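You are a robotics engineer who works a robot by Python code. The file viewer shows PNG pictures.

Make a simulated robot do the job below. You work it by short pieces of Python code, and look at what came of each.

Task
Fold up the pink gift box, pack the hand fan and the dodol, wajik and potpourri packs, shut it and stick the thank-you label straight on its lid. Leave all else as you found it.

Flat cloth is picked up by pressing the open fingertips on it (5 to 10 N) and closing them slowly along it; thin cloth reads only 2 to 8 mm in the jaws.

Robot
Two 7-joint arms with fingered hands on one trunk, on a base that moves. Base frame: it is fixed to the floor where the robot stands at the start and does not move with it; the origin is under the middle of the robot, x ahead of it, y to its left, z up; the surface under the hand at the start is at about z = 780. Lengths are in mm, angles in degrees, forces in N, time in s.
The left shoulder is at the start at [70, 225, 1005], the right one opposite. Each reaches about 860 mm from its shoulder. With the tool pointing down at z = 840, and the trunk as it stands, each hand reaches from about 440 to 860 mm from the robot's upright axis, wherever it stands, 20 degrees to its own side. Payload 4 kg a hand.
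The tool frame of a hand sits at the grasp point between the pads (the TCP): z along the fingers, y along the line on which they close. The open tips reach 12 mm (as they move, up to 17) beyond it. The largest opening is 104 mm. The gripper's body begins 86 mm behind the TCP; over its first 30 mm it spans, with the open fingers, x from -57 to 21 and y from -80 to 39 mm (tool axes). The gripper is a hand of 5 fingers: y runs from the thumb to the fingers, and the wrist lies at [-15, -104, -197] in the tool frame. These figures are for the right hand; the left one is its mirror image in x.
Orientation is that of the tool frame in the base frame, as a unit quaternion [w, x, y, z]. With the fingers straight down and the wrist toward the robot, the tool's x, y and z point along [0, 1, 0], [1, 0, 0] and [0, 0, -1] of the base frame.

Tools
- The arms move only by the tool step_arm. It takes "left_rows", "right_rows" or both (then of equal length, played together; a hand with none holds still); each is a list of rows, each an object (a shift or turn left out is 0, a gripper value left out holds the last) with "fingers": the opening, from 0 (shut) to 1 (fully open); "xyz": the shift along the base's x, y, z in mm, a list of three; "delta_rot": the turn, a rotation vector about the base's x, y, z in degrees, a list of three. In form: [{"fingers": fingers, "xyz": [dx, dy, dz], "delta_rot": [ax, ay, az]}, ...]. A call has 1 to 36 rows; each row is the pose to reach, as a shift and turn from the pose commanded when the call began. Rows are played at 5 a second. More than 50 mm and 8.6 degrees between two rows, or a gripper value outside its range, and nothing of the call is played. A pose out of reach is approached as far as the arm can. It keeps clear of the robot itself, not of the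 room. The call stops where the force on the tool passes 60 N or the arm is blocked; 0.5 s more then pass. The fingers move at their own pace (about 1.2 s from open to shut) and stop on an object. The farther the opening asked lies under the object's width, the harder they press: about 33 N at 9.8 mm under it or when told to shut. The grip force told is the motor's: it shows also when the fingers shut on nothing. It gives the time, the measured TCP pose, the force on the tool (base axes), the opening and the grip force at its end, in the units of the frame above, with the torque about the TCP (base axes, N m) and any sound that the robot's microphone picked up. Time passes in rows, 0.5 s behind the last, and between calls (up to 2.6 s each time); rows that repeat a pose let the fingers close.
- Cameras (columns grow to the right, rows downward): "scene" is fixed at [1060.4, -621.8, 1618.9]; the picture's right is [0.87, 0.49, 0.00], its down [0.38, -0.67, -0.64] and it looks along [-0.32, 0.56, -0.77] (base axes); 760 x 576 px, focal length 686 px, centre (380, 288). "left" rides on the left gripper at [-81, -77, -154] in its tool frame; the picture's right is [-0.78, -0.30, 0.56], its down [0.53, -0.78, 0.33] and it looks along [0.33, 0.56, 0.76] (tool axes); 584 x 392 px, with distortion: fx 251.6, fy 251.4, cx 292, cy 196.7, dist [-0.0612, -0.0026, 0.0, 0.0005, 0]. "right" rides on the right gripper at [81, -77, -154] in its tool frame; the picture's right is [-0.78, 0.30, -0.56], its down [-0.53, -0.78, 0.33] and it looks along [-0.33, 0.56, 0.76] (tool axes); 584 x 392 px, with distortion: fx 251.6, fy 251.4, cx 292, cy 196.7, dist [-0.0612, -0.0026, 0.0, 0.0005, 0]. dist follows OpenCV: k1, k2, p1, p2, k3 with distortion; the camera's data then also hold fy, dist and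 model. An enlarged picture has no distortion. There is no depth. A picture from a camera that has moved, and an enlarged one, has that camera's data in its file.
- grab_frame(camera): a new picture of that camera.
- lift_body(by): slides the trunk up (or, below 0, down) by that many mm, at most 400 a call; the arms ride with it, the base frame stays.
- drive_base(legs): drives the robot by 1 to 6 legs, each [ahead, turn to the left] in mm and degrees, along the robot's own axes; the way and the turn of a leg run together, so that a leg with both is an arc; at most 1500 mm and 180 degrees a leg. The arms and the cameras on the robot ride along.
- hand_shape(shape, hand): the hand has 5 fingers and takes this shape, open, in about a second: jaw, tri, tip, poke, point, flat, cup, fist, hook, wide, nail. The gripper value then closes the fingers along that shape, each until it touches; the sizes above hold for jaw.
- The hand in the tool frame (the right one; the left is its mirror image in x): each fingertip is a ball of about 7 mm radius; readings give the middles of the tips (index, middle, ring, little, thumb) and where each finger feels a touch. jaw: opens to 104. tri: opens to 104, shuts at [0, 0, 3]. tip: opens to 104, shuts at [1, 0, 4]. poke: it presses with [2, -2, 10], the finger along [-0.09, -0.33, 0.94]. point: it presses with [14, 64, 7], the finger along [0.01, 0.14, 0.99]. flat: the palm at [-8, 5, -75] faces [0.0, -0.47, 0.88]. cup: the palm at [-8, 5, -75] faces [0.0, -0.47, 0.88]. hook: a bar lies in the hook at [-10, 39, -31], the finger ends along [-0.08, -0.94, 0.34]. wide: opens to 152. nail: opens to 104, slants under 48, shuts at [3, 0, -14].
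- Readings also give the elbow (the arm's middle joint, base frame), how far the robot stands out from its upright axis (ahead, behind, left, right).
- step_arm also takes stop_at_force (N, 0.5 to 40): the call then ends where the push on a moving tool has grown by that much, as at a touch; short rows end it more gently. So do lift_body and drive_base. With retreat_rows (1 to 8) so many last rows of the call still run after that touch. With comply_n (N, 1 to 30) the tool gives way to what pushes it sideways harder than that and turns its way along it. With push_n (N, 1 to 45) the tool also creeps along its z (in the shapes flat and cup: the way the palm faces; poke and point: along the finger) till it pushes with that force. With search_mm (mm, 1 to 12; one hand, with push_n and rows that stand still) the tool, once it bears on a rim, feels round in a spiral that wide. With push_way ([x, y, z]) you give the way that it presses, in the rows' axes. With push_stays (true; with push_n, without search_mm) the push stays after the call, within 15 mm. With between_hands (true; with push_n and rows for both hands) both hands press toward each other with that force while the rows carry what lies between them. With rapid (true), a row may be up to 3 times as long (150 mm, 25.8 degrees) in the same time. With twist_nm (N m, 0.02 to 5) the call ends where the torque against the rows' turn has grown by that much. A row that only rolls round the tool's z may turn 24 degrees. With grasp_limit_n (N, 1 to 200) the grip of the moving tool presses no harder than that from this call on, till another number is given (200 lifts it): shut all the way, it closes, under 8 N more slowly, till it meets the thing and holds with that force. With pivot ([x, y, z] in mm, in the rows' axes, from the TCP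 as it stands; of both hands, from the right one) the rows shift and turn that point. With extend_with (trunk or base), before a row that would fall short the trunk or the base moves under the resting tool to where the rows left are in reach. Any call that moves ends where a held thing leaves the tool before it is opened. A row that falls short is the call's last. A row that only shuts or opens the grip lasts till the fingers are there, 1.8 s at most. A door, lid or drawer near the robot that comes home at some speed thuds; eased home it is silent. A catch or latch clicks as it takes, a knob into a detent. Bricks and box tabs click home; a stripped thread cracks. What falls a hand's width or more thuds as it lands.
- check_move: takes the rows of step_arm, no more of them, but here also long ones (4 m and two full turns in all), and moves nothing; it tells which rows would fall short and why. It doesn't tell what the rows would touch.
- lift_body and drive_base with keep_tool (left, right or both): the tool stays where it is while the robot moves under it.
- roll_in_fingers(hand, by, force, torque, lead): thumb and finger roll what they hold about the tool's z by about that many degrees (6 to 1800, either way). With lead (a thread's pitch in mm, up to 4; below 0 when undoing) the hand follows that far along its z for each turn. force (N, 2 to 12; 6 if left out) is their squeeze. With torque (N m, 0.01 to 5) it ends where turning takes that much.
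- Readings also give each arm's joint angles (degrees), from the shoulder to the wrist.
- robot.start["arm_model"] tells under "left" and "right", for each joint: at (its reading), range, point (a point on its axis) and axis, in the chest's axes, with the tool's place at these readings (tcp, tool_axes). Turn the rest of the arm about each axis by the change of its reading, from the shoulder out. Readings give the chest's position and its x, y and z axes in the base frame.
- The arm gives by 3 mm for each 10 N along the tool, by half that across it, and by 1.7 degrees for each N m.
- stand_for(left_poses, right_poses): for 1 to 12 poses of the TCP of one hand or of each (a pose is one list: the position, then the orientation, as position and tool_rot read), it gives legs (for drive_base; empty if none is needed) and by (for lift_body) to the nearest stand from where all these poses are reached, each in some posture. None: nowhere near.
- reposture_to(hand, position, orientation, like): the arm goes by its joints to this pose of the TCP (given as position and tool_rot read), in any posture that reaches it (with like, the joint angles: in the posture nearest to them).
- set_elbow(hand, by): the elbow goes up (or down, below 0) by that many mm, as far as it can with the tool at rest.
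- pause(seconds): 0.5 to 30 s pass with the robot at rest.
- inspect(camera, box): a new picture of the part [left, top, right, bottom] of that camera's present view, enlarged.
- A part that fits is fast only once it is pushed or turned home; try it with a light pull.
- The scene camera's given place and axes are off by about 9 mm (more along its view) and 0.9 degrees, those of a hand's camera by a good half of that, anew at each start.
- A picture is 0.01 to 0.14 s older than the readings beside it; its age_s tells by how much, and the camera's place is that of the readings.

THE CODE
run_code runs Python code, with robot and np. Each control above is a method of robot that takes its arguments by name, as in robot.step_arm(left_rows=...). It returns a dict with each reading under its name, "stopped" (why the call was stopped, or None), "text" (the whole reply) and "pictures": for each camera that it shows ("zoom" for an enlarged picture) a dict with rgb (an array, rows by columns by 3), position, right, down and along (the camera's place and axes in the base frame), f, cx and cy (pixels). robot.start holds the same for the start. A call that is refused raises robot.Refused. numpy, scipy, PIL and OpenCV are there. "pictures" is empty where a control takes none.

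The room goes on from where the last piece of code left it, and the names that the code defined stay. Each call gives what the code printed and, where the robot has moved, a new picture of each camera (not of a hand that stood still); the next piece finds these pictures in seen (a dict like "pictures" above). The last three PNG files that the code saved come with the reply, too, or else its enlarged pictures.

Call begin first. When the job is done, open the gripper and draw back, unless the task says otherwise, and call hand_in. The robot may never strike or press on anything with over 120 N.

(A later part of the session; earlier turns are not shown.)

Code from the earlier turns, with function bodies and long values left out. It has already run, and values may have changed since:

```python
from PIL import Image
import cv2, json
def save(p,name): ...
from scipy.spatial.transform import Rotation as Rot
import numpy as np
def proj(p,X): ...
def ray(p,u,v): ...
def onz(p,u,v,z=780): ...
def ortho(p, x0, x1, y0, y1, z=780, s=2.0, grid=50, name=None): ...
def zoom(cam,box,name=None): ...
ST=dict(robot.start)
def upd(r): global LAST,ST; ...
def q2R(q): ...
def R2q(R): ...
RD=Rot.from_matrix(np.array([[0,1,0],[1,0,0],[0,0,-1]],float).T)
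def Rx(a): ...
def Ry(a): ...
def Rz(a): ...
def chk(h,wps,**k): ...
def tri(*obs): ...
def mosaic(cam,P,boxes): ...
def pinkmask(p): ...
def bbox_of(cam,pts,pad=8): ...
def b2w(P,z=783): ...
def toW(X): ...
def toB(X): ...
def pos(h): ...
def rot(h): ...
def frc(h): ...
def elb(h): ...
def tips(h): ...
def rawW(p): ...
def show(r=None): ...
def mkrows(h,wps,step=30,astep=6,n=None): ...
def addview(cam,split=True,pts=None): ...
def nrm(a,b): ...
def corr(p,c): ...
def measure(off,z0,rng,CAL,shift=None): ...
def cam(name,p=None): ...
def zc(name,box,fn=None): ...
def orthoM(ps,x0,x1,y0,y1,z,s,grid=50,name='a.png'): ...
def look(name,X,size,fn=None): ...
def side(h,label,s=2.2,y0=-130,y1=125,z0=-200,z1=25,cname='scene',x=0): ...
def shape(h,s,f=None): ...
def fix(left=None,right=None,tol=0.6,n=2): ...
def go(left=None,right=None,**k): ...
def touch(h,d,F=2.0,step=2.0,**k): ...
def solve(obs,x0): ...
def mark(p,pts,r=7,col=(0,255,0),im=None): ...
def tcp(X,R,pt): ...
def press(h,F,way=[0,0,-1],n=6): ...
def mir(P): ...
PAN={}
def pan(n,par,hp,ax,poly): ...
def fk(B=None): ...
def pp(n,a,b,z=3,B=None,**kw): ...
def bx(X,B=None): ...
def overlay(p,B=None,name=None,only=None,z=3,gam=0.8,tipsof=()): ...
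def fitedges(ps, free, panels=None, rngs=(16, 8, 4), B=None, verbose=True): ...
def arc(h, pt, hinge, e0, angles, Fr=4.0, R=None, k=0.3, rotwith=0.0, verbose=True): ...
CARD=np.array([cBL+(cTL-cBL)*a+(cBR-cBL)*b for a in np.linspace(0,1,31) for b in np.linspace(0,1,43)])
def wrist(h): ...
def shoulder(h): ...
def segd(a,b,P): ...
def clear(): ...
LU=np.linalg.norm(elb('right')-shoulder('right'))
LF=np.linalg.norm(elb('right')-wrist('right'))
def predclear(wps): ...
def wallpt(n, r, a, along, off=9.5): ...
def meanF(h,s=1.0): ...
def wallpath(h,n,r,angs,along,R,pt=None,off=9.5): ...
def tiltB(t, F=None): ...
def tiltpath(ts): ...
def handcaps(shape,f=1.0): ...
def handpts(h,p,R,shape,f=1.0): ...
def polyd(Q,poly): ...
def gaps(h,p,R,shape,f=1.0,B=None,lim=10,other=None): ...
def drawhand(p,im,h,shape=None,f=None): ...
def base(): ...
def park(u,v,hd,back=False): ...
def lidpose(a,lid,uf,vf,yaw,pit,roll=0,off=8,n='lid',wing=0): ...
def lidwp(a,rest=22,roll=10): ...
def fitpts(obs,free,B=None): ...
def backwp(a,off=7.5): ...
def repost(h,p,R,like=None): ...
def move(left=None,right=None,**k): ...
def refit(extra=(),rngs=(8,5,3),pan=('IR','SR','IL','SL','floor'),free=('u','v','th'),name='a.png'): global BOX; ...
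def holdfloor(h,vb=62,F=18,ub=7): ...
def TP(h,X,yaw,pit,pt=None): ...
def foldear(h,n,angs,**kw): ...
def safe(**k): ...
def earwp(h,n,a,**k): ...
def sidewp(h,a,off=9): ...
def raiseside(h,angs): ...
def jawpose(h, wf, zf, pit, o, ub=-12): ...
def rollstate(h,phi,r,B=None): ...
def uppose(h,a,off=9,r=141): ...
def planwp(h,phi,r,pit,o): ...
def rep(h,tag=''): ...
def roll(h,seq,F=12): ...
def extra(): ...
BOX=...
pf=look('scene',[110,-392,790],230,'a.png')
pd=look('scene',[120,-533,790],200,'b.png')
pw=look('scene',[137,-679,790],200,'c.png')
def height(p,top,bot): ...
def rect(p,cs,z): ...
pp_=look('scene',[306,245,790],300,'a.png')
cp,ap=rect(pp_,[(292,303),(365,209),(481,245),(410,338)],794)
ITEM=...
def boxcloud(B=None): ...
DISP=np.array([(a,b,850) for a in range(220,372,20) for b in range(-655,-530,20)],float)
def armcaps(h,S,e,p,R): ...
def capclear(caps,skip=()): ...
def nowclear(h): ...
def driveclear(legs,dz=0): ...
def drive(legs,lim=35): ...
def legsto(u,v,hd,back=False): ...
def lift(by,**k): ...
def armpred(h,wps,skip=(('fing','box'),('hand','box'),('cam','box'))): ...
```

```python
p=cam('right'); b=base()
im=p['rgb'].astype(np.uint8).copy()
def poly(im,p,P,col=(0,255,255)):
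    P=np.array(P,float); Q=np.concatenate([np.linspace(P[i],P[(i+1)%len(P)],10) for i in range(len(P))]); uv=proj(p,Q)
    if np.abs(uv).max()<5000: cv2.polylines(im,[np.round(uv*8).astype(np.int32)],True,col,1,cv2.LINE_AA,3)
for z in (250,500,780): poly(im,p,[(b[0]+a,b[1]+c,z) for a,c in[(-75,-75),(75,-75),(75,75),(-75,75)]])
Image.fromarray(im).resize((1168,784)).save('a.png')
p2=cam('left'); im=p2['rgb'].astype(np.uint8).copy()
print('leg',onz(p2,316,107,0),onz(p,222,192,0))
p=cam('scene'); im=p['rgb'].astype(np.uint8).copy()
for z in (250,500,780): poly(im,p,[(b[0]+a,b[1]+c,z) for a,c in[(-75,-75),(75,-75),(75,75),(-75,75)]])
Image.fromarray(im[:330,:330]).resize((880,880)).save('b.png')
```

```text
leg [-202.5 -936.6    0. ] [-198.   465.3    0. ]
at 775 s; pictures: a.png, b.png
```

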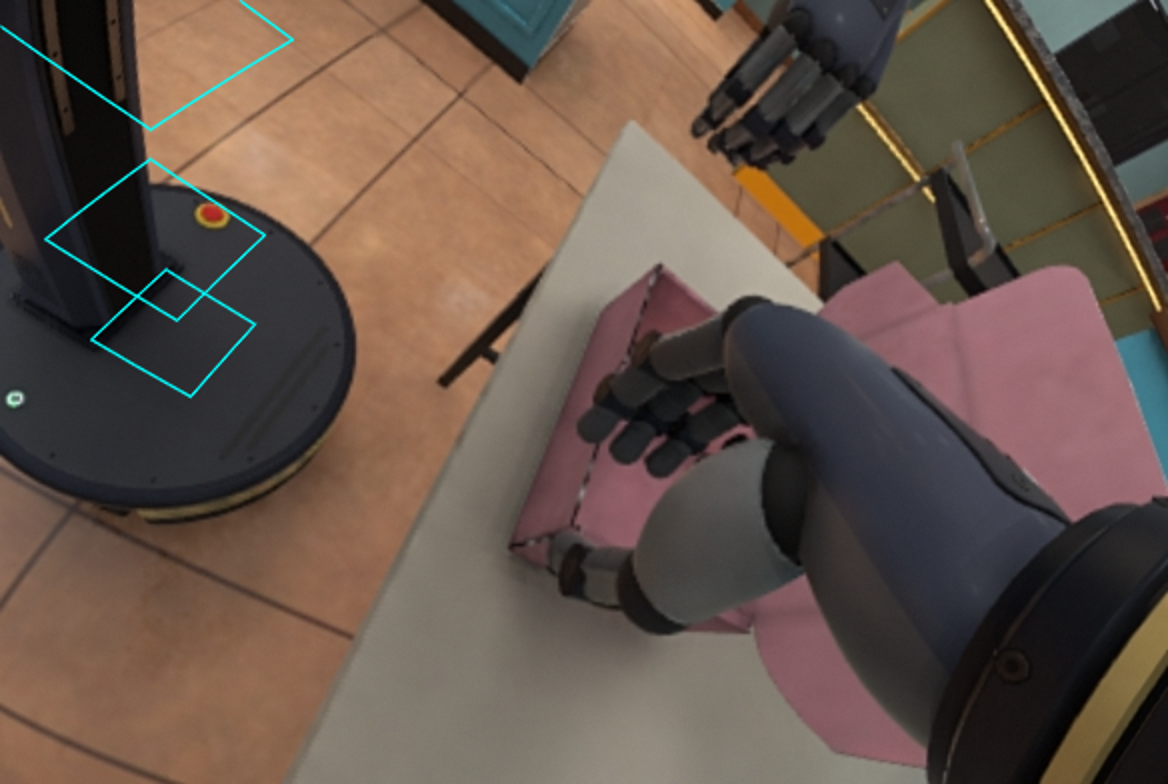

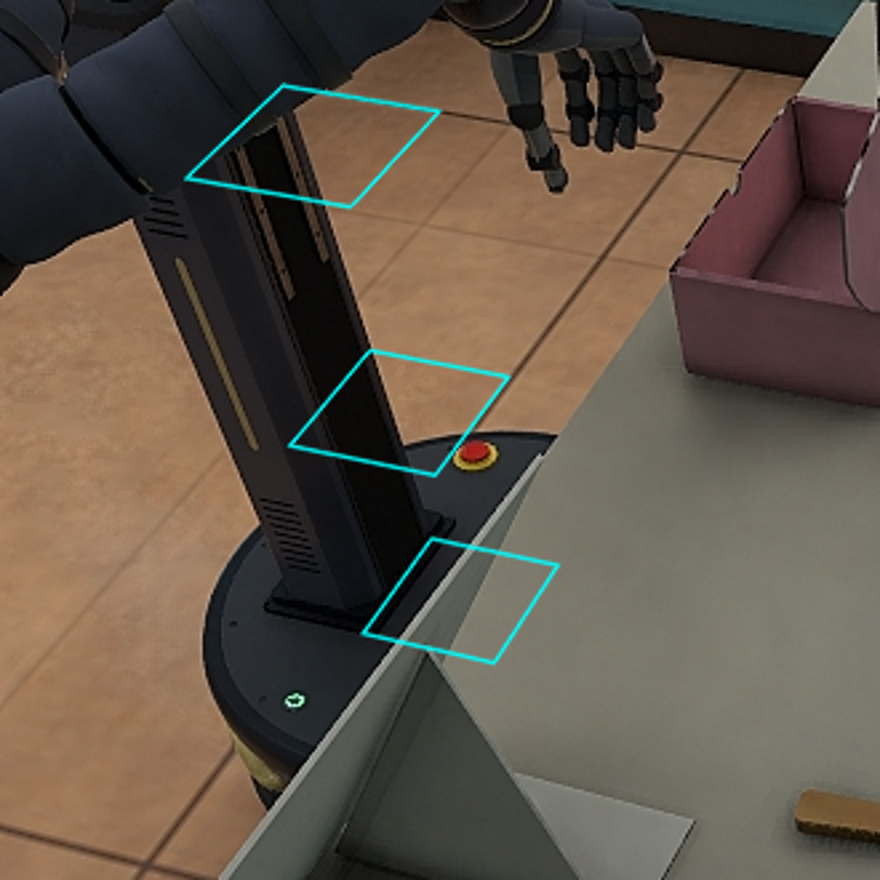

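```python
lift(170)
lg=legsto(-400,-313,-55); print(lg, driveclear(lg))
```

```text
shoulder z 1331.0 
[[0, np.float64(-65.94907446402055)], [np.float64(524.6768210886994), 0], [0, np.float64(10.809074464020554)]] ({'card': (53, 'lfing'), 'box': (3, 'lua'), 'disp': (297, 'lua')}, (array([-400., -313.]), np.float64(-55.0)))
at 778 s; pictures: scene, right, left
```

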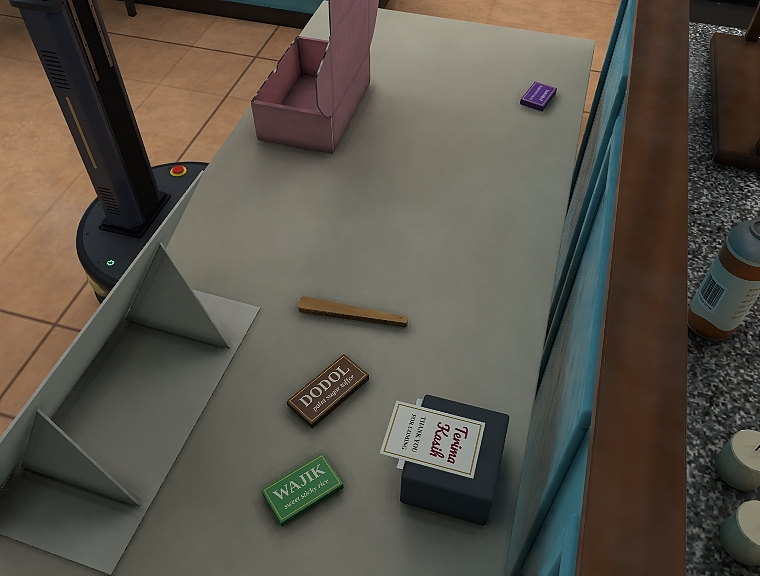

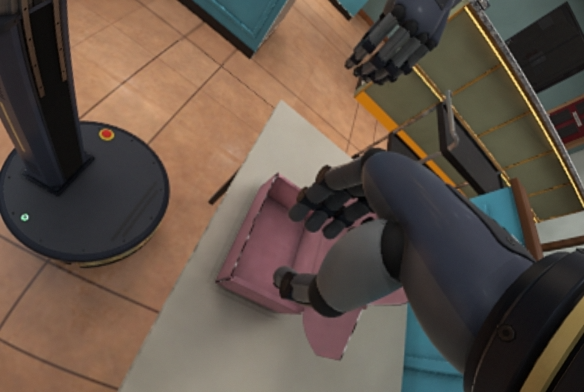

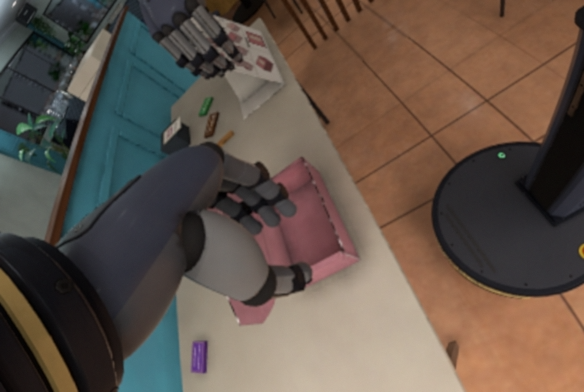

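```python
def rel(a,l,z):
    b=base(); return np.array([b[0],b[1],0])+Rz(b[2]).apply([a,l,z])
def relR(yaw,pit=0): return Rz(base()[2]+yaw)*Ry(-pit)*RD
go(left=(rel(390,300,1130),relR(-31),45/104),right=(rel(330,-260,1130),relR(60)))
lift(80)
lg=legsto(-400,-313,-55); print(lg, driveclear(lg))
```

```text
l p [-226.9  464.6 1130.6] z [-0.0, 0.01, -1.0] y [0.86, -0.51, -0.01] F [-0.7  0.7  0.2] w 41.3 g 0.1 j [-12, 74, 19, 136, 77, -70, 10] e [-547, 711, 1246]
r p [-285.1  -92.6 1130.7] z [0.01, 0.0, -1.0] y [0.49, 0.87, 0.0] F [ 0.7  0.4 -0.4] w 37.8 g 0.0 j [27, 103, -35, 140, 108, -42, -26] e [-559, -382, 1399]
shoulder z 1409.0 
[[0, np.float64(-65.94907446402055)], [np.float64(524.6768210886994), 0], [0, np.float64(10.809074464020554)]] ({'card': (141, 'lfing'), 'box': (101, 'lfing'), 'disp': (356, 'lfing')}, (array([-400., -313.]), np.float64(-55.0)))
at 783 s; pictures: scene, right, left
```

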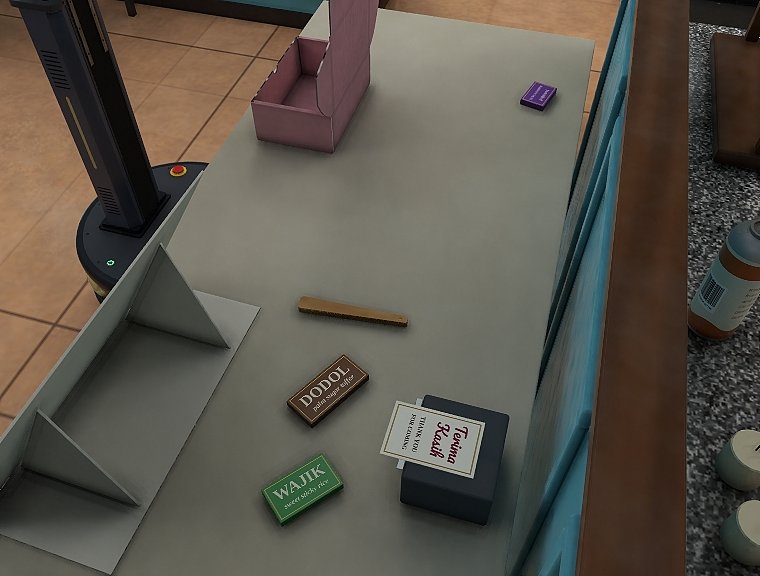

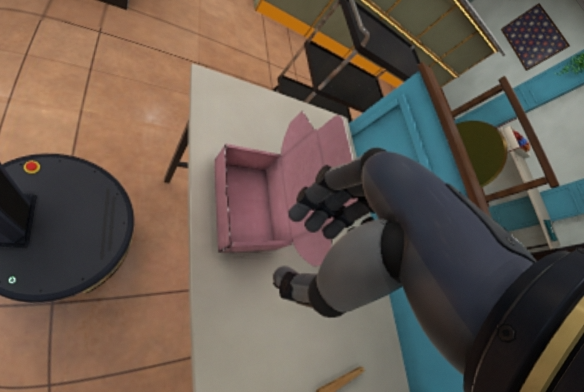

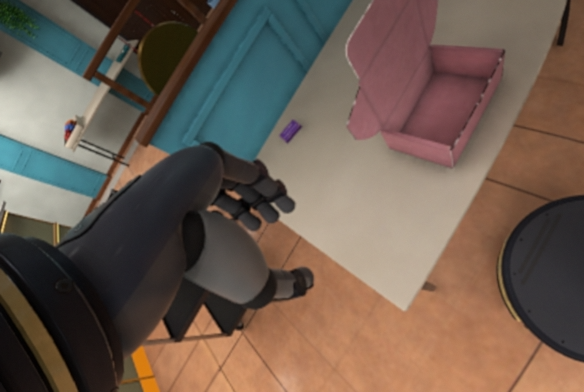

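```python
drive(lg[:1]); show()
p=cam('left'); im=p['rgb'].astype(np.uint8).copy()
p=cam('right'); im=p['rgb'].astype(np.uint8).copy()
poly(im,p,[(-400+650*np.cos(a),-313+650*np.sin(a),0) for a in np.linspace(0,2*np.pi,24)]); Image.fromarray(im).save('a.png')
```

```text
{'card': (353, 'lfing'), 'box': (101, 'lfing'), 'disp': (660, 'lfing')} (array([-615.,  166.]), np.float64(-65.8))
base [-617.5  163.9  -67.2] 
l p [-189.3  -76.5 1211.7] z [0.01, 0.01, -1.0] y [-0.14, -0.99, -0.01] F [-0.5 -0.2 -0.2] w 41.3 g 0.1 j [-12, 75, 20, 136, 78, -70, 10] e [-86, 313, 1328]
r p [-726.1 -239.9 1209.9] z [0.0, -0.0, -1.0] y [0.99, -0.12, 0.0] F [ 0.4 -0.5  0.1] w 37.8 g 0.0 j [26, 104, -33, 140, 109, -42, -26] e [-1098, -96, 1476]
at 786 s; pictures: scene, right, left, a.png
```

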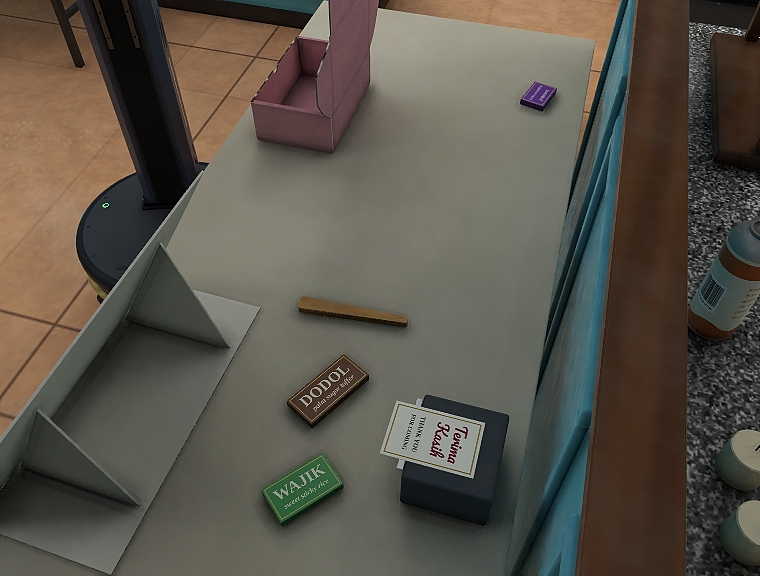

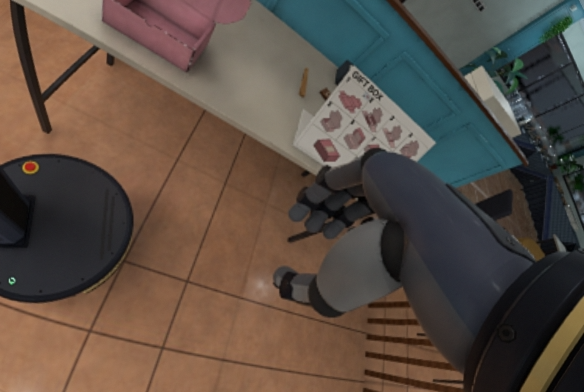

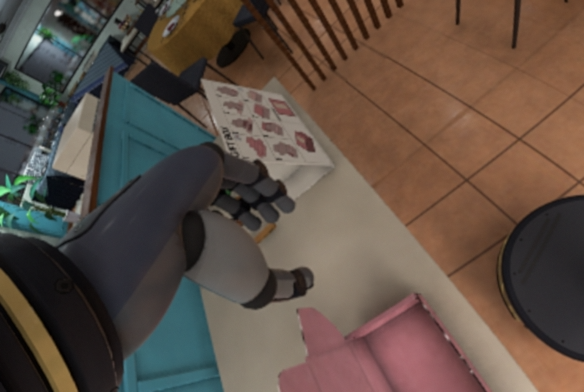

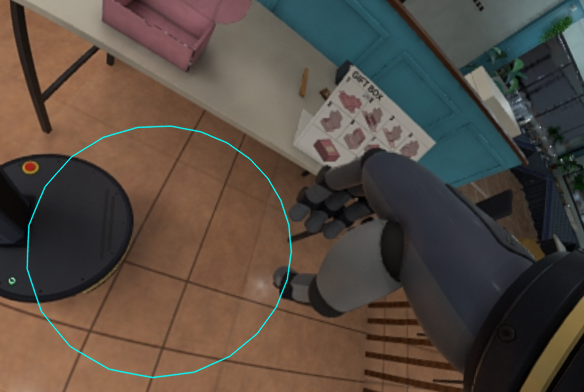

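```python
drive(legsto(-400,-313,-55)); show()
it=ITEM['fan']; Rf=Rz(it['ang']-90)*RD; Xf=np.r_[it['c'],792]
wps=[(Xf+[10,20,300],Rf),(Xf+[0,0,70],Rf),(Xf,Rf)]
print(armpred('left',wps,skip=())); chk('left',wps)
```

```text
{'card': (143, 'lfing'), 'box': (146, 'lfing'), 'disp': (357, 'lfing')} (array([-400., -313.]), np.float64(-55.0))
base [-399.2 -311.6  -55.5] 
l p [  68.2 -461.8 1211.9] z [0.0, 0.01, -1.0] y [0.06, -1.0, -0.01] F [-0.8 -0.5  1.1] w 41.3 g 0.0 j [-12, 75, 20, 136, 78, -70, 10] e [90, -60, 1330]
r p [-424.8 -732.1 1211. ] z [0.0, -0.0, -1.0] y [1.0, 0.08, 0.0] F [-0.5  0.2 -0.4] w 37.8 g 0.0 j [26, 104, -33, 140, 109, -42, -26] e [-820, -666, 1479]
({'card': (104, 'cam'), 'box': (133, 'ua'), 'disp': (122, 'fing')}, array([  65.,  -98., 1232.]), 510)
every row is in reach
left fingertips at the last pose, as now bent (base frame): [[684.0, -119.0, 787.0], [700.0, -115.0, 787.0], [715.0, -110.0, 791.0], [730.0, -107.0, 803.0], [672.0, -61.0, 789.0]]
at 791 s; pictures: scene, right, left
```

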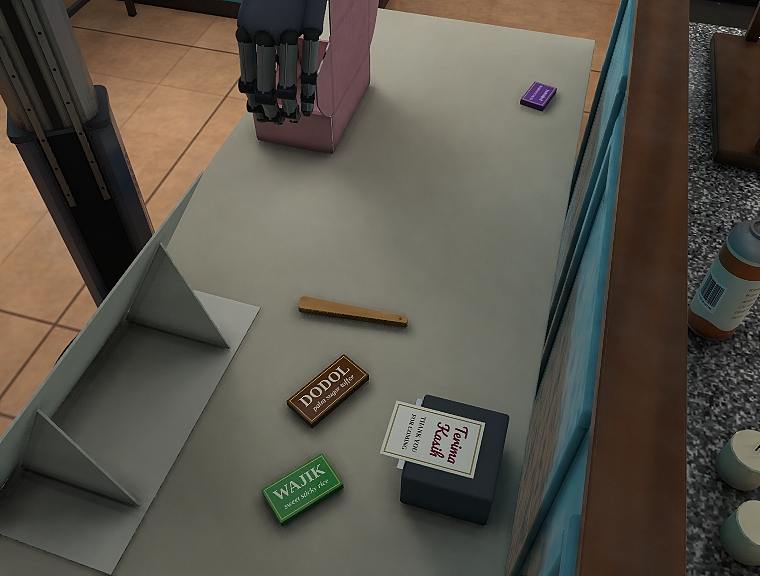

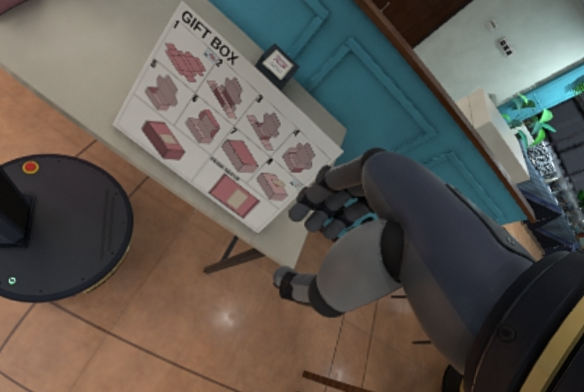

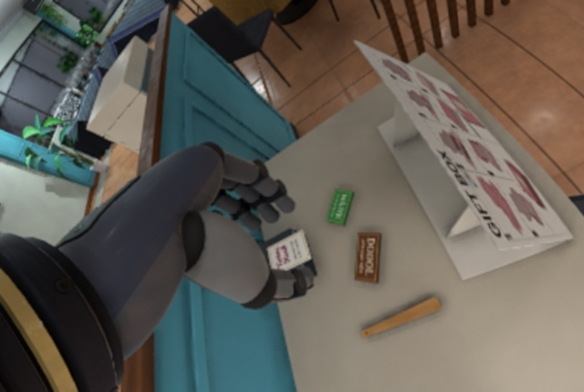

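```python
pc=zc('right',[105,0,355,240]); 
# rectify the card face
src=np.float32([proj(pc,x) for x in ([-72,-417,1043],[-72,-833,1043],[-224,-833,783],[-224,-417,783])]); print(src, pc['rgb'].shape)
Image.fromarray(pc['rgb'].astype(np.uint8)).save('a.png')
p1=zc('right',[195,140,305,225],'b.png')
go(left=wps[:2])
p=look('left',[102,-392.5,790],300); im=p['rgb'].astype(np.uint8).copy()
poly(im,p,[(25.1,-386,793),(194.8,-379.9,793),(196.4,-392,793),(28,-409.5,793)]); Image.fromarray(im).save('c.png')
```

```text
[[217.7  11.4]
 [472.8 248.5]
 [347.4 374.3]
 [116.3 215. ]] (391, 584, 3)
l p [ 101.8 -392.   862.5] z [-0.0, 0.0, -1.0] y [0.07, -1.0, -0.0] F [0.6 0.4 0.2] w 41.3 g 0.2 j [-25, 36, 6, 97, 62, -44, -45] e [-68, -52, 1161]
r p [-424.7 -732.5 1210.8] z [0.0, -0.0, -1.0] y [1.0, 0.08, 0.0] F [ 0.5 -0.1  0.4] w 37.8 g 0.0 j [26, 104, -33, 140, 109, -42, -26] e [-820, -666, 1479]
at 795 s; pictures: scene, left, a.png, b.png, c.png
```

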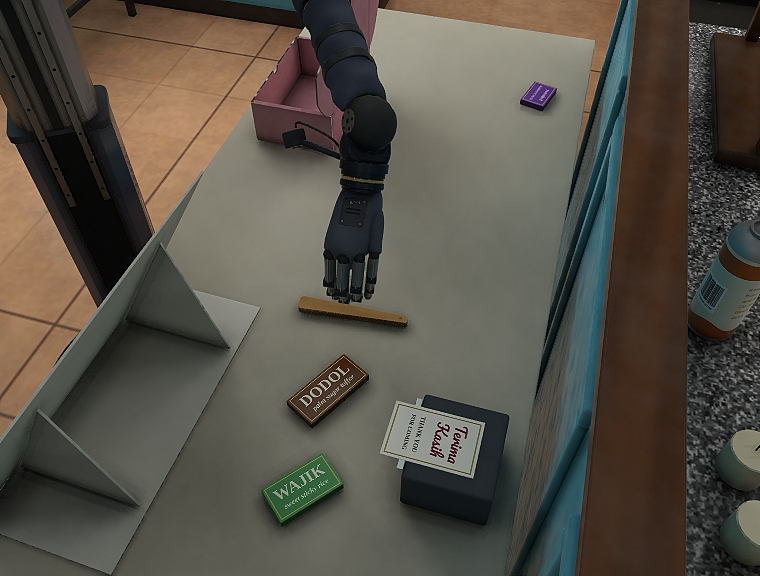

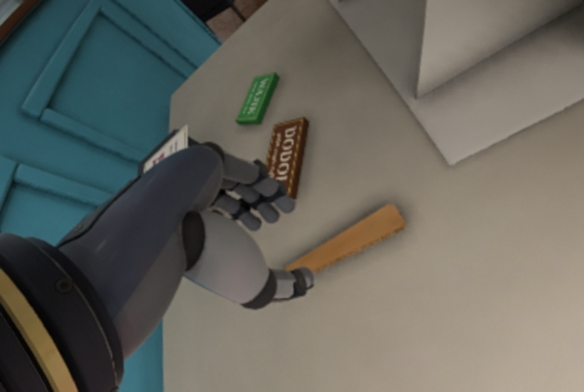

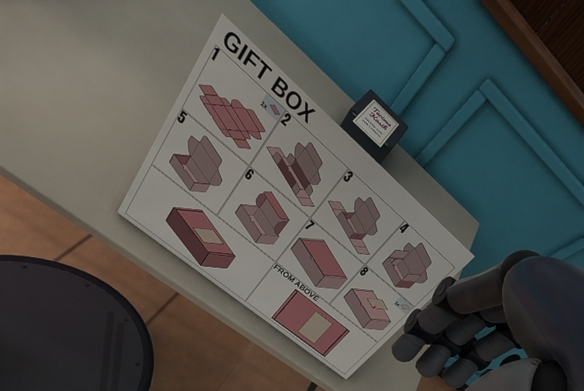

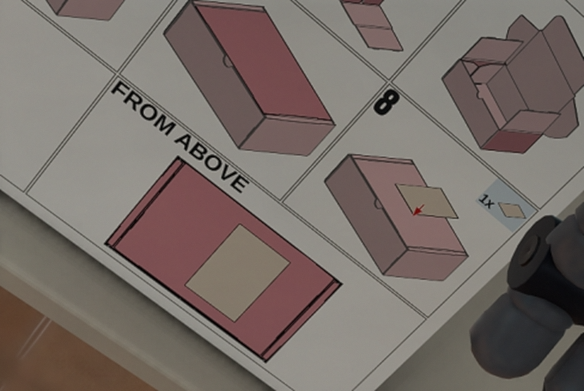

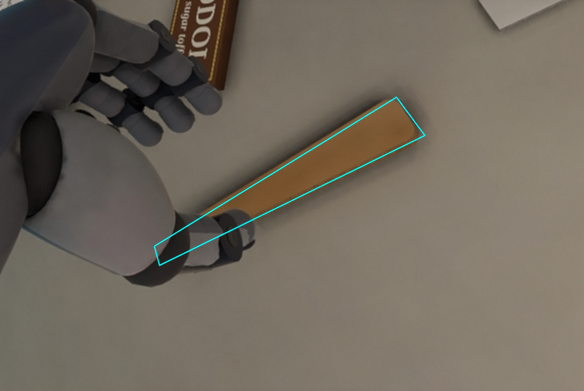

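```python
Hm=cv2.getPerspectiveTransform(np.float32([(178,156),(342,284),(266,362),(105,243)]),np.float32([(78,122.5),(78,-122.5),(-78,-122.5),(-78,122.5)]))
print(cv2.perspectiveTransform(np.float32([[(238,224),(290,263),(236,322),(186,285)]]),Hm))
print(nowclear('left'))
upd(robot.set_elbow(hand='left',by=80)); show(); print(nowclear('left'),armpred('left',wps[2:],skip=()))
```

```text
[[[ 55.4  19.2]
  [ 56.8 -58.4]
  [-56.8 -59.6]
  [-57.1  16.8]]]
{'card': (104, 'cam'), 'box': (22, 'ua'), 'disp': (125, 'fing')}
l p [ 101.5 -391.7  862.6] z [-0.0, 0.0, -1.0] y [0.07, -1.0, -0.0] F [-0.9  0.3 -0.3] w 41.3 g 0.1 j [-21, 59, -19, 98, 66, -22, -25] e [28, -42, 1238]
r p [-424.7 -732.3 1210.8] z [0.0, -0.0, -1.0] y [1.0, 0.08, 0.0] F [0.3 0.9 0.4] w 37.8 g 0.1 j [26, 104, -33, 140, 109, -42, -26] e [-820, -666, 1479]
{'card': (104, 'cam'), 'box': (101, 'ua'), 'disp': (126, 'fing')} ({'card': (115, 'cam'), 'box': (93, 'ua'), 'disp': (122, 'fing')}, array([  35.,  -80., 1209.]), 509)
at 797 s; pictures: scene
```

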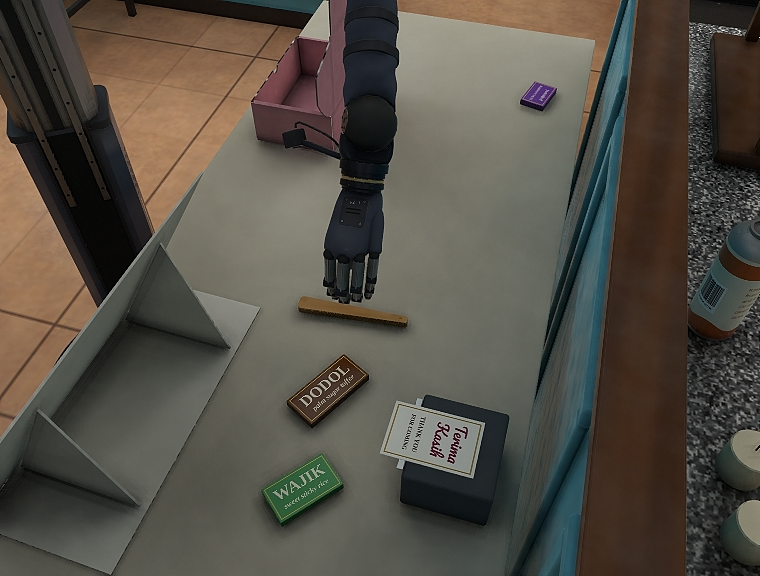

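```python
go(left=(Xf+[0,0,14],Rf),step=15); print(nowclear('left'))
touch('left',[0,0,-14.5],F=3,step=2); print(tips('left'))
def grab(h,F=15):
    move(**{h:(None,None,0)},hold=7,grasp_limit_n=F,quiet=True); show(); print('touch',LAST.get(h+'_touch'))
grab('left',18)
move(left=(pos('left')+[0,0,30],None),step=8,hold=3)
p=look('scene',[102,-392.5,820],300,'a.png'); print(nowclear('left'))
```

```text
l p [ 102.8 -393.6  806. ] z [0.0, -0.0, -1.0] y [0.07, -1.0, 0.0] F [-0.  -0.2  0. ] w 41.3 g 0.0 j [-14, 53, -27, 85, 77, -18, -41] e [18, -67, 1205]
r p [-424.6 -732.5 1210.8] z [0.0, -0.0, -1.0] y [1.0, 0.08, 0.0] F [0.1 1.  0.8] w 37.8 g 0.0 j [26, 104, -33, 140, 109, -42, -26] e [-820, -666, 1479]
{'card': (123, 'cam'), 'box': (77, 'ua'), 'disp': (121, 'fing')}
l p [ 101.4 -393.9  793.3] z [-0.0, -0.0, -1.0] y [0.06, -1.0, 0.0] F [-0.8  0.3 -0.3] w 41.5 g 0.1 j [-12, 51, -28, 82, 80, -18, -46] e [16, -76, 1194]
r p [-425.  -732.4 1210.9] z [0.0, -0.0, -1.0] y [1.0, 0.08, 0.0] F [0.5 0.9 0.2] w 37.8 g 0.1 j [26, 104, -33, 140, 109, -42, -26] e [-820, -666, 1479]
[[  97.  -423.3  788.9]
 [ 114.2 -422.9  789.2]
 [ 131.2 -422.3  793.4]
 [ 146.1 -422.7  805.7]
 [  99.7 -363.4  790.7]]
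l p [ 101.5 -393.9  793.4] z [-0.0, -0.0, -1.0] y [0.06, -1.0, 0.0] F [0.1 0.1 1.4] w 9.7 g 18.3 j [-12, 51, -28, 82, 80, -18, -46] e [14, -76, 1193]
r p [-424.9 -732.4 1210.8] z [0.0, -0.0, -1.0] y [1.0, 0.08, 0.0] F [-0.3 -0.2  0.4] w 37.8 g 0.0 j [26, 104, -33, 140, 109, -42, -26] e [-820, -666, 1479]
touch [[-6.8, 9.7, 4.8], [9.5, 6.8, 4.1], [27.4, 5.8, 1.1], None, [0.2, -10.6, 4.2]]
l p [ 101.7 -393.3  822. ] z [-0.0, -0.0, -1.0] y [0.07, -1.0, 0.0] F [ 0.7  0.3 -1.1] w 9.5 g 18.1 j [-15, 54, -26, 89, 73, -19, -36] e [25, -62, 1214]
r p [-424.8 -732.4 1210.9] z [0.0, -0.0, -1.0] y [1.0, 0.08, 0.0] F [-0.4 -0.2  0. ] w 37.8 g 0.1 j [26, 104, -33, 140, 109, -42, -26] e [-820, -666, 1479]
{'card': (117, 'cam'), 'box': (85, 'ua'), 'disp': (121, 'fing')}
at 805 s; pictures: scene, left, a.png
```

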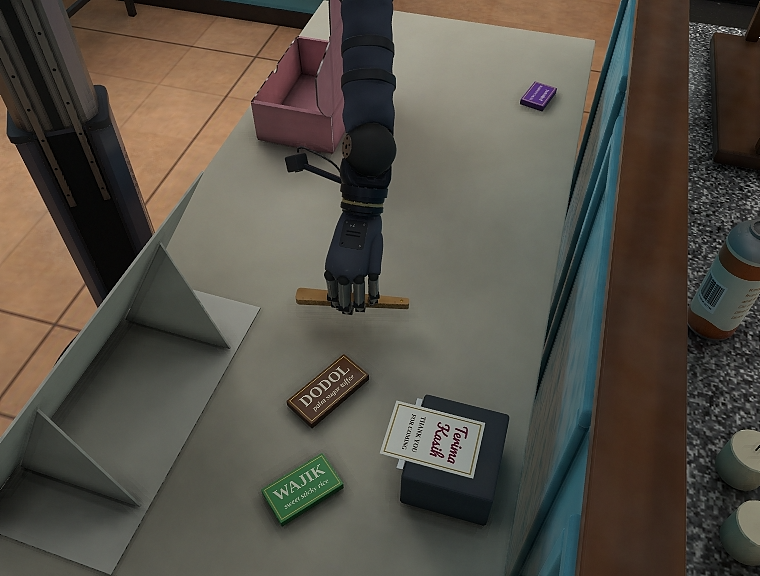

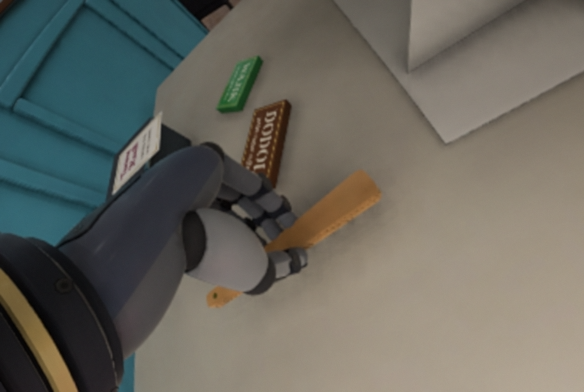

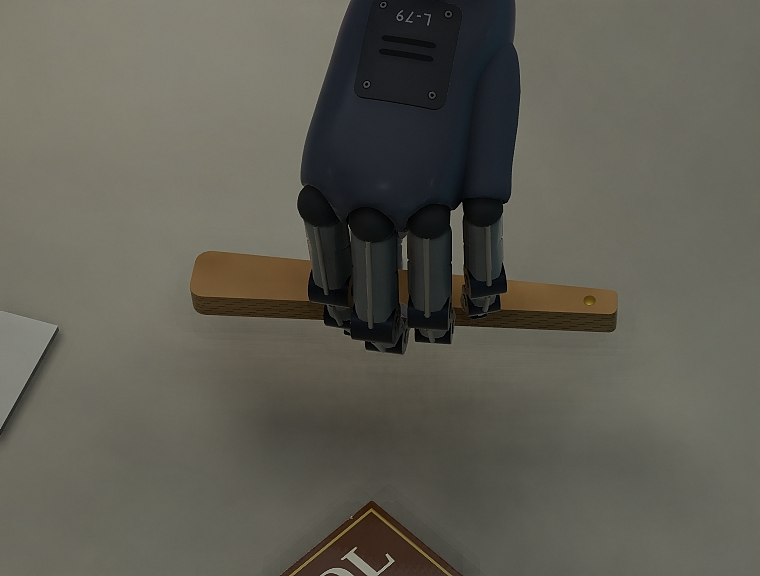

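```python
pL=cam('left')
A,e1=tri((p,589,300),(pL,215,295)); Bw,e2=tri((p,195,271),(pL,371,181)); print(A,e1,Bw,e2)
inv=rot('left').inv(); a=inv.apply(A-pos('left')); b_=inv.apply(Bw-pos('left')); print(a,b_)
FANT=(a,b_); dirf=(a-b_)/np.linalg.norm(a-b_); print('fan dir in tool',dirf,np.degrees(np.arctan2(dirf[1],dirf[0])))
go(left=[(pos('left')+[0,0,130],None),(rel(430,330,1180),Rf)],step=25); print(nowclear('left'))
lg=legsto(-600,-30,0,back=True); print(lg,driveclear(lg))
```

```text
[ 183.3 -377.8  824.1] [0.2, 0.2] [  28.5 -403.7  819.8] [0.9, 0.9]
[82.4 -9.9 -2.2] [-73.7   5.5   2.3]
fan dir in tool [ 1.  -0.1 -0. ] -5.665536923490935
l p [ 118.1 -477.3 1178.1] z [-0.0, 0.0, -1.0] y [0.07, -1.0, -0.0] F [-1.1 -0.2 -1.2] w 8.7 g 17.9 j [-32, 87, 26, 126, 81, -50, 6] e [101, -62, 1396]
r p [-424.7 -732.5 1210.8] z [0.0, -0.0, -1.0] y [1.0, 0.08, 0.0] F [ 0.9 -0.  -0.1] w 37.8 g 0.1 j [26, 104, -33, 140, 109, -42, -26] e [-820, -666, 1479]
{'card': (203, 'fing'), 'box': (268, 'ua'), 'disp': (309, 'fing')}
[[0, np.float64(0.9572940117817126)], [np.float64(-345.8385888904447), 0], [0, np.float64(54.50270598821828)]] ({'card': (155, 'lfing'), 'box': (53, 'lfing'), 'disp': (309, 'lfing')}, (array([-600.,  -30.]), np.float64(-0.0)))
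at 810 s; pictures: scene, left
```

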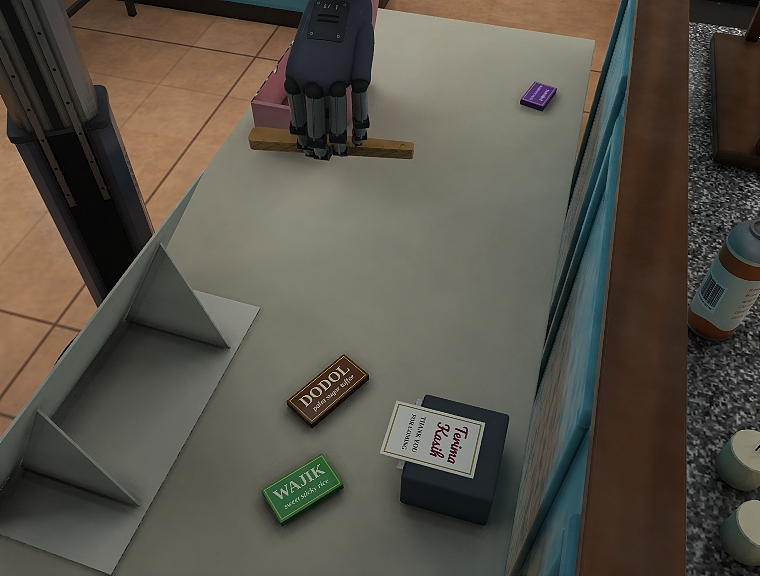

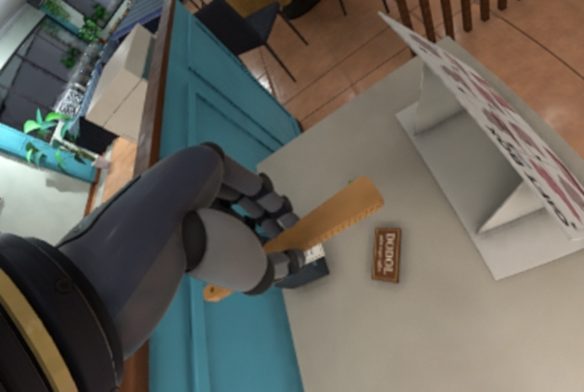

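```python
p=look('scene',pos('left'),220,'a.png'); p2=zc('left',[190,160,400,310],'b.png')
for i in range(2):
    upd(robot.pause(seconds=1.5)); print(ST['left_grip_width'],LAST['left_touch'],LAST['left_fingertips'])
p3=zc('left',[190,160,400,310],'c.png')
```

```text
8.7 [[-5.8, 9.2, 5.1], [10.4, 7.4, 3.4], [27.0, 6.3, 0.2], None, [1.5, -10.3, 2.6]] [[-5.8, 12.7, 4.9], [10.9, 12.9, 4.1], [28.4, 11.1, 0.0], [42.4, 8.3, -12.8], [1.6, -15.0, 3.3]]
8.7 [[-6.3, 9.1, 4.6], [9.7, 7.1, 3.7], [27.7, 6.0, 0.1], None, [1.3, -9.7, 3.0]] [[-5.8, 12.7, 4.9], [10.9, 12.9, 4.1], [28.4, 11.1, 0.0], [42.4, 8.3, -12.8], [1.6, -15.0, 3.3]]
at 813 s; pictures: scene, a.png, b.png, c.png
```

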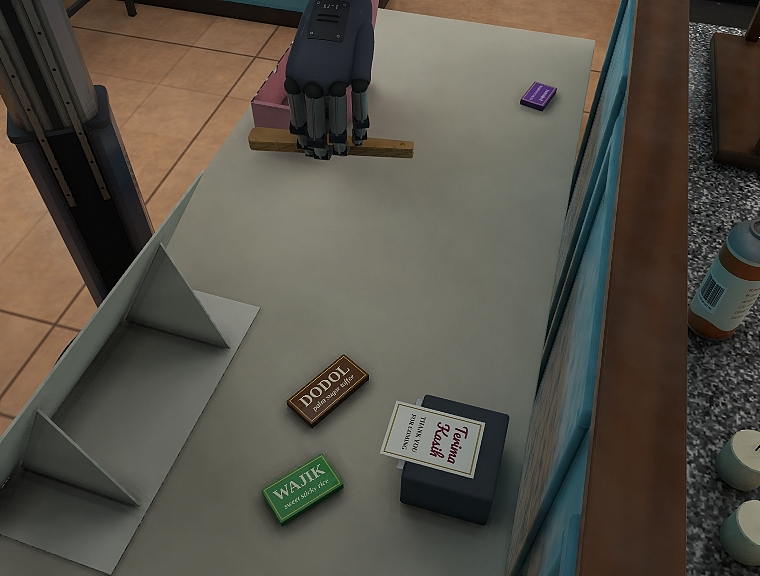

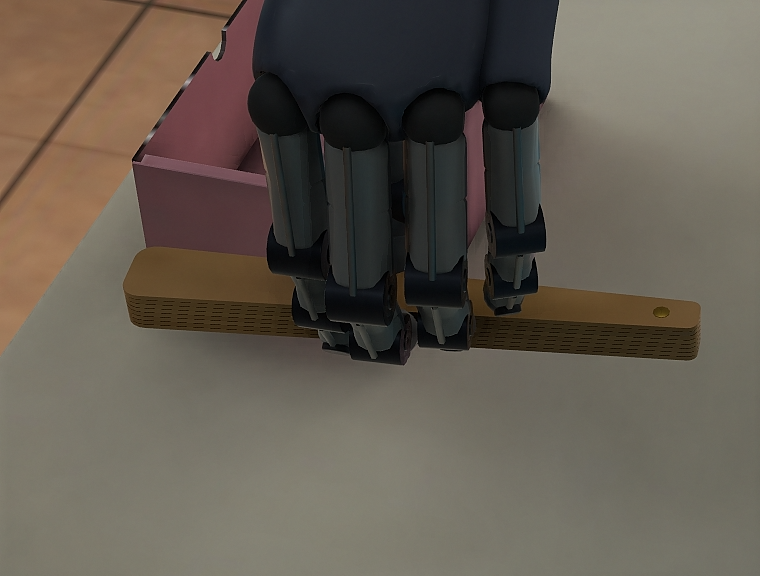

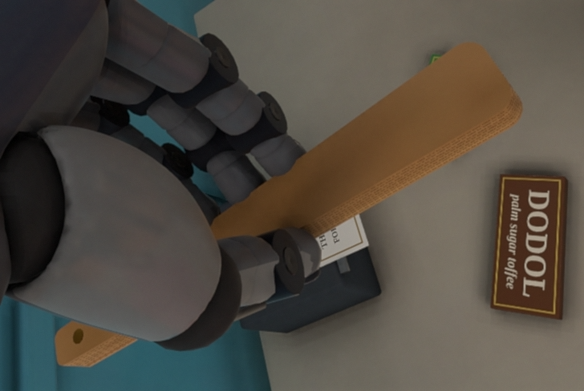

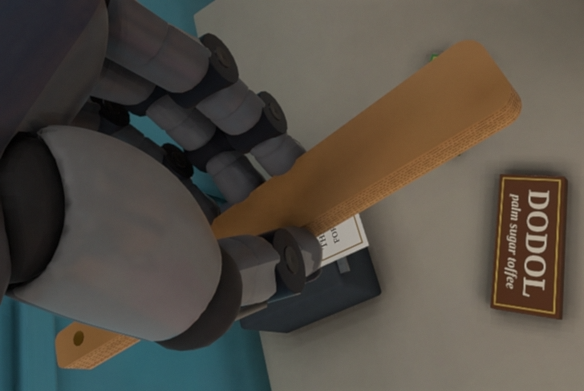

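```python
drive(lg); lift(-170); show()
p=look('scene',bx([0,0,840]),420); 
RF=Rz(BOX['th']-5.7)*RD
print((RF.apply(dirf)), RF.apply(FANT[0]),RF.apply(FANT[1]))
overlay(p,name='a.png')
p=cam('left'); overlay(p,name='b.png')
```

```text
{'card': (155, 'lfing'), 'box': (53, 'lfing'), 'disp': (310, 'lfing')} (array([-600.,  -30.]), np.float64(-0.0))
base [-603.8  -24.6    0. ] 
shoulder z 1241.0 
l p [-174.9  306.3 1008.3] z [-0.01, 0.01, -1.0] y [0.86, -0.51, -0.01] F [ 0.6 -0.2 -0.1] w 10.7 g 18.1 j [-31, 88, 25, 126, 82, -50, 5] e [-522, 531, 1233]
r p [-272.4 -282.7 1041.9] z [0.0, 0.0, -1.0] y [0.5, 0.87, 0.0] F [-0.3  0.6 -0.6] w 37.8 g 0.0 j [27, 104, -34, 140, 109, -42, -26] e [-549, -571, 1308]
[-0.  1.  0.] [-2.3 83.   2.2] [ -1.3 -73.9  -2.3]
at 821 s; pictures: scene, right, left, a.png, b.png
```

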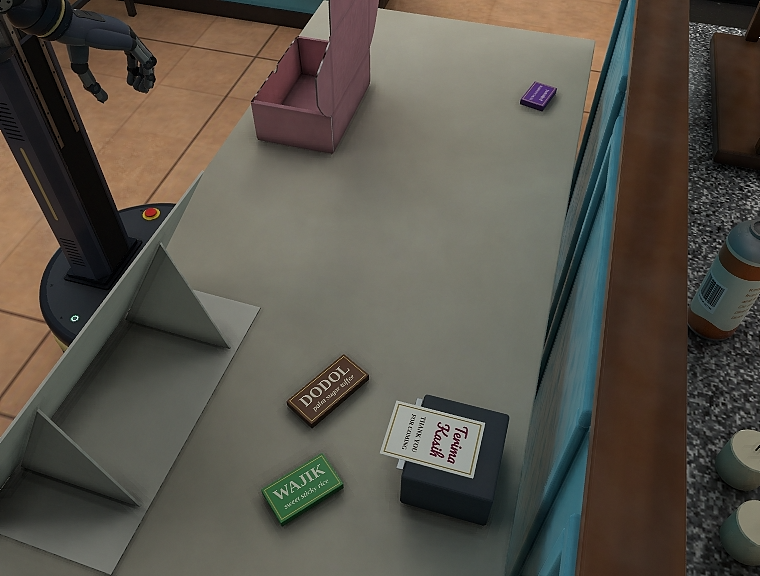

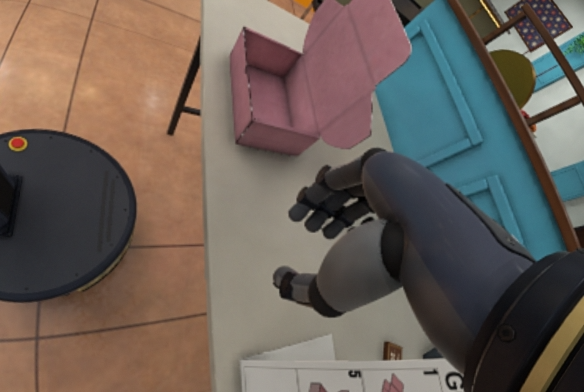

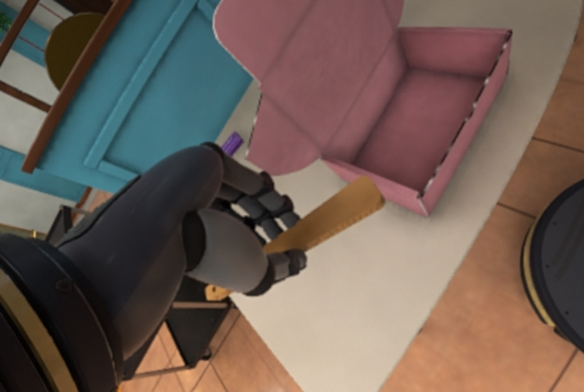

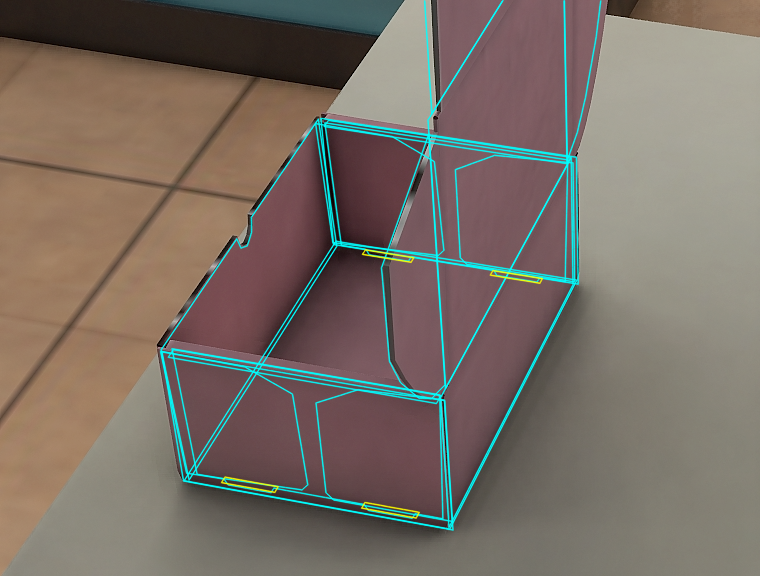

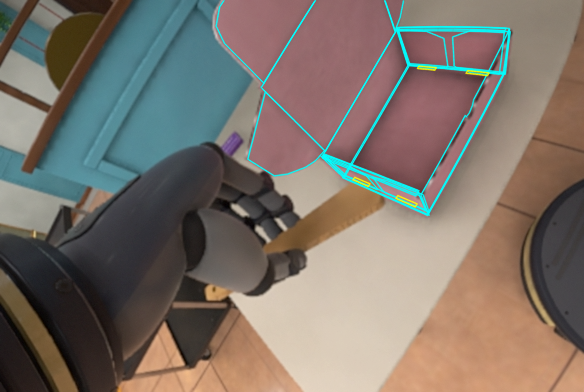

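```python
BOX['B']=88.7
X=bx([17,-10,797]); print(gaps('left',X,RF,'jaw',32/104,lim=8))
wps=[(bx([-25,0,960]),RF),(bx([0,-10,890]),RF),(X+[-5,0,40],RF),(X+[0,0,10],RF)]
print(armpred('left',wps)); go(left=wps[:2],step=25); 
p=cam('left'); overlay(p,name='a.png')
go(left=wps[2:],step=12,stop_at_force=5)
touch('left',[0,0,-16],F=2.5,step=2); print(LAST['stopped'])
```

```text
{'lit3-B': 0, 'mid1-B': 1, 'mid2-B': 2, 'th3-floor': 3, 'idx3-floor': 3, 'mid3-floor': 3, 'ring1-B': 5, 'lit2-B': 5, 'ring3-floor': 6, 'ring2-B': 6, 'th3-table': 6, 'idx3-table': 6, 'mid3-table': 6, 'idx1-B': 8}
({'card': (393, 'cam'), 'box': (85, 'fa'), 'disp': (647, 'fing')}, array([-263.,  366., 1154.]), 421)
l p [-118.5   74.6  889.7] z [0.0, 0.0, -1.0] y [1.0, -0.09, 0.0] F [-0.7 -0.2  0. ] w 9.4 g 18.0 j [28, 28, -48, 118, 14, -88, 49] e [-379, 345, 985]
r p [-272.2 -282.8 1041.5] z [0.0, 0.0, -1.0] y [0.5, 0.87, 0.0] F [0.6 1.1 0.9] w 37.8 g 0.0 j [27, 103, -34, 140, 109, -42, -26] e [-551, -571, 1303]
l p [-102.1   75.1  809. ] z [0.0, -0.0, -1.0] y [1.0, -0.09, 0.0] F [-0.3 -0.2 -0.4] w 9.4 g 18.0 j [24, 27, -50, 106, 9, -74, 49] e [-399, 341, 969]
r p [-272.2 -282.7 1041.5] z [0.0, 0.0, -1.0] y [0.5, 0.87, 0.0] F [ 0.2 -0.1 -0.1] w 37.8 g 0.0 j [27, 103, -34, 140, 109, -42, -26] e [-551, -571, 1303]
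STOPPED: stopped in row 8 (left hand): the force on the tool changed by as much as was asked; the commanded pose now lies on the row's line, as far along as the tool got
l p [-100.4   74.9  796.4] z [0.0, -0.0, -1.0] y [1.0, -0.09, 0.0] F [-0.3 -0.1  0.5] w 9.4 g 18.2 j [24, 27, -51, 104, 8, -72, 49] e [-402, 339, 971]
r p [-272.3 -282.7 1041.5] z [0.0, 0.0, -1.0] y [0.5, 0.87, 0.0] F [-1.3  0.3 -0.1] w 37.8 g 0.1 j [27, 103, -34, 140, 109, -42, -26] e [-546, -572, 1307]
stopped in row 8 (left hand): the force on the tool changed by as much as was asked; the commanded pose now lies on the row's line, as far along as the tool got
at 833 s; pictures: scene, left, a.png
```

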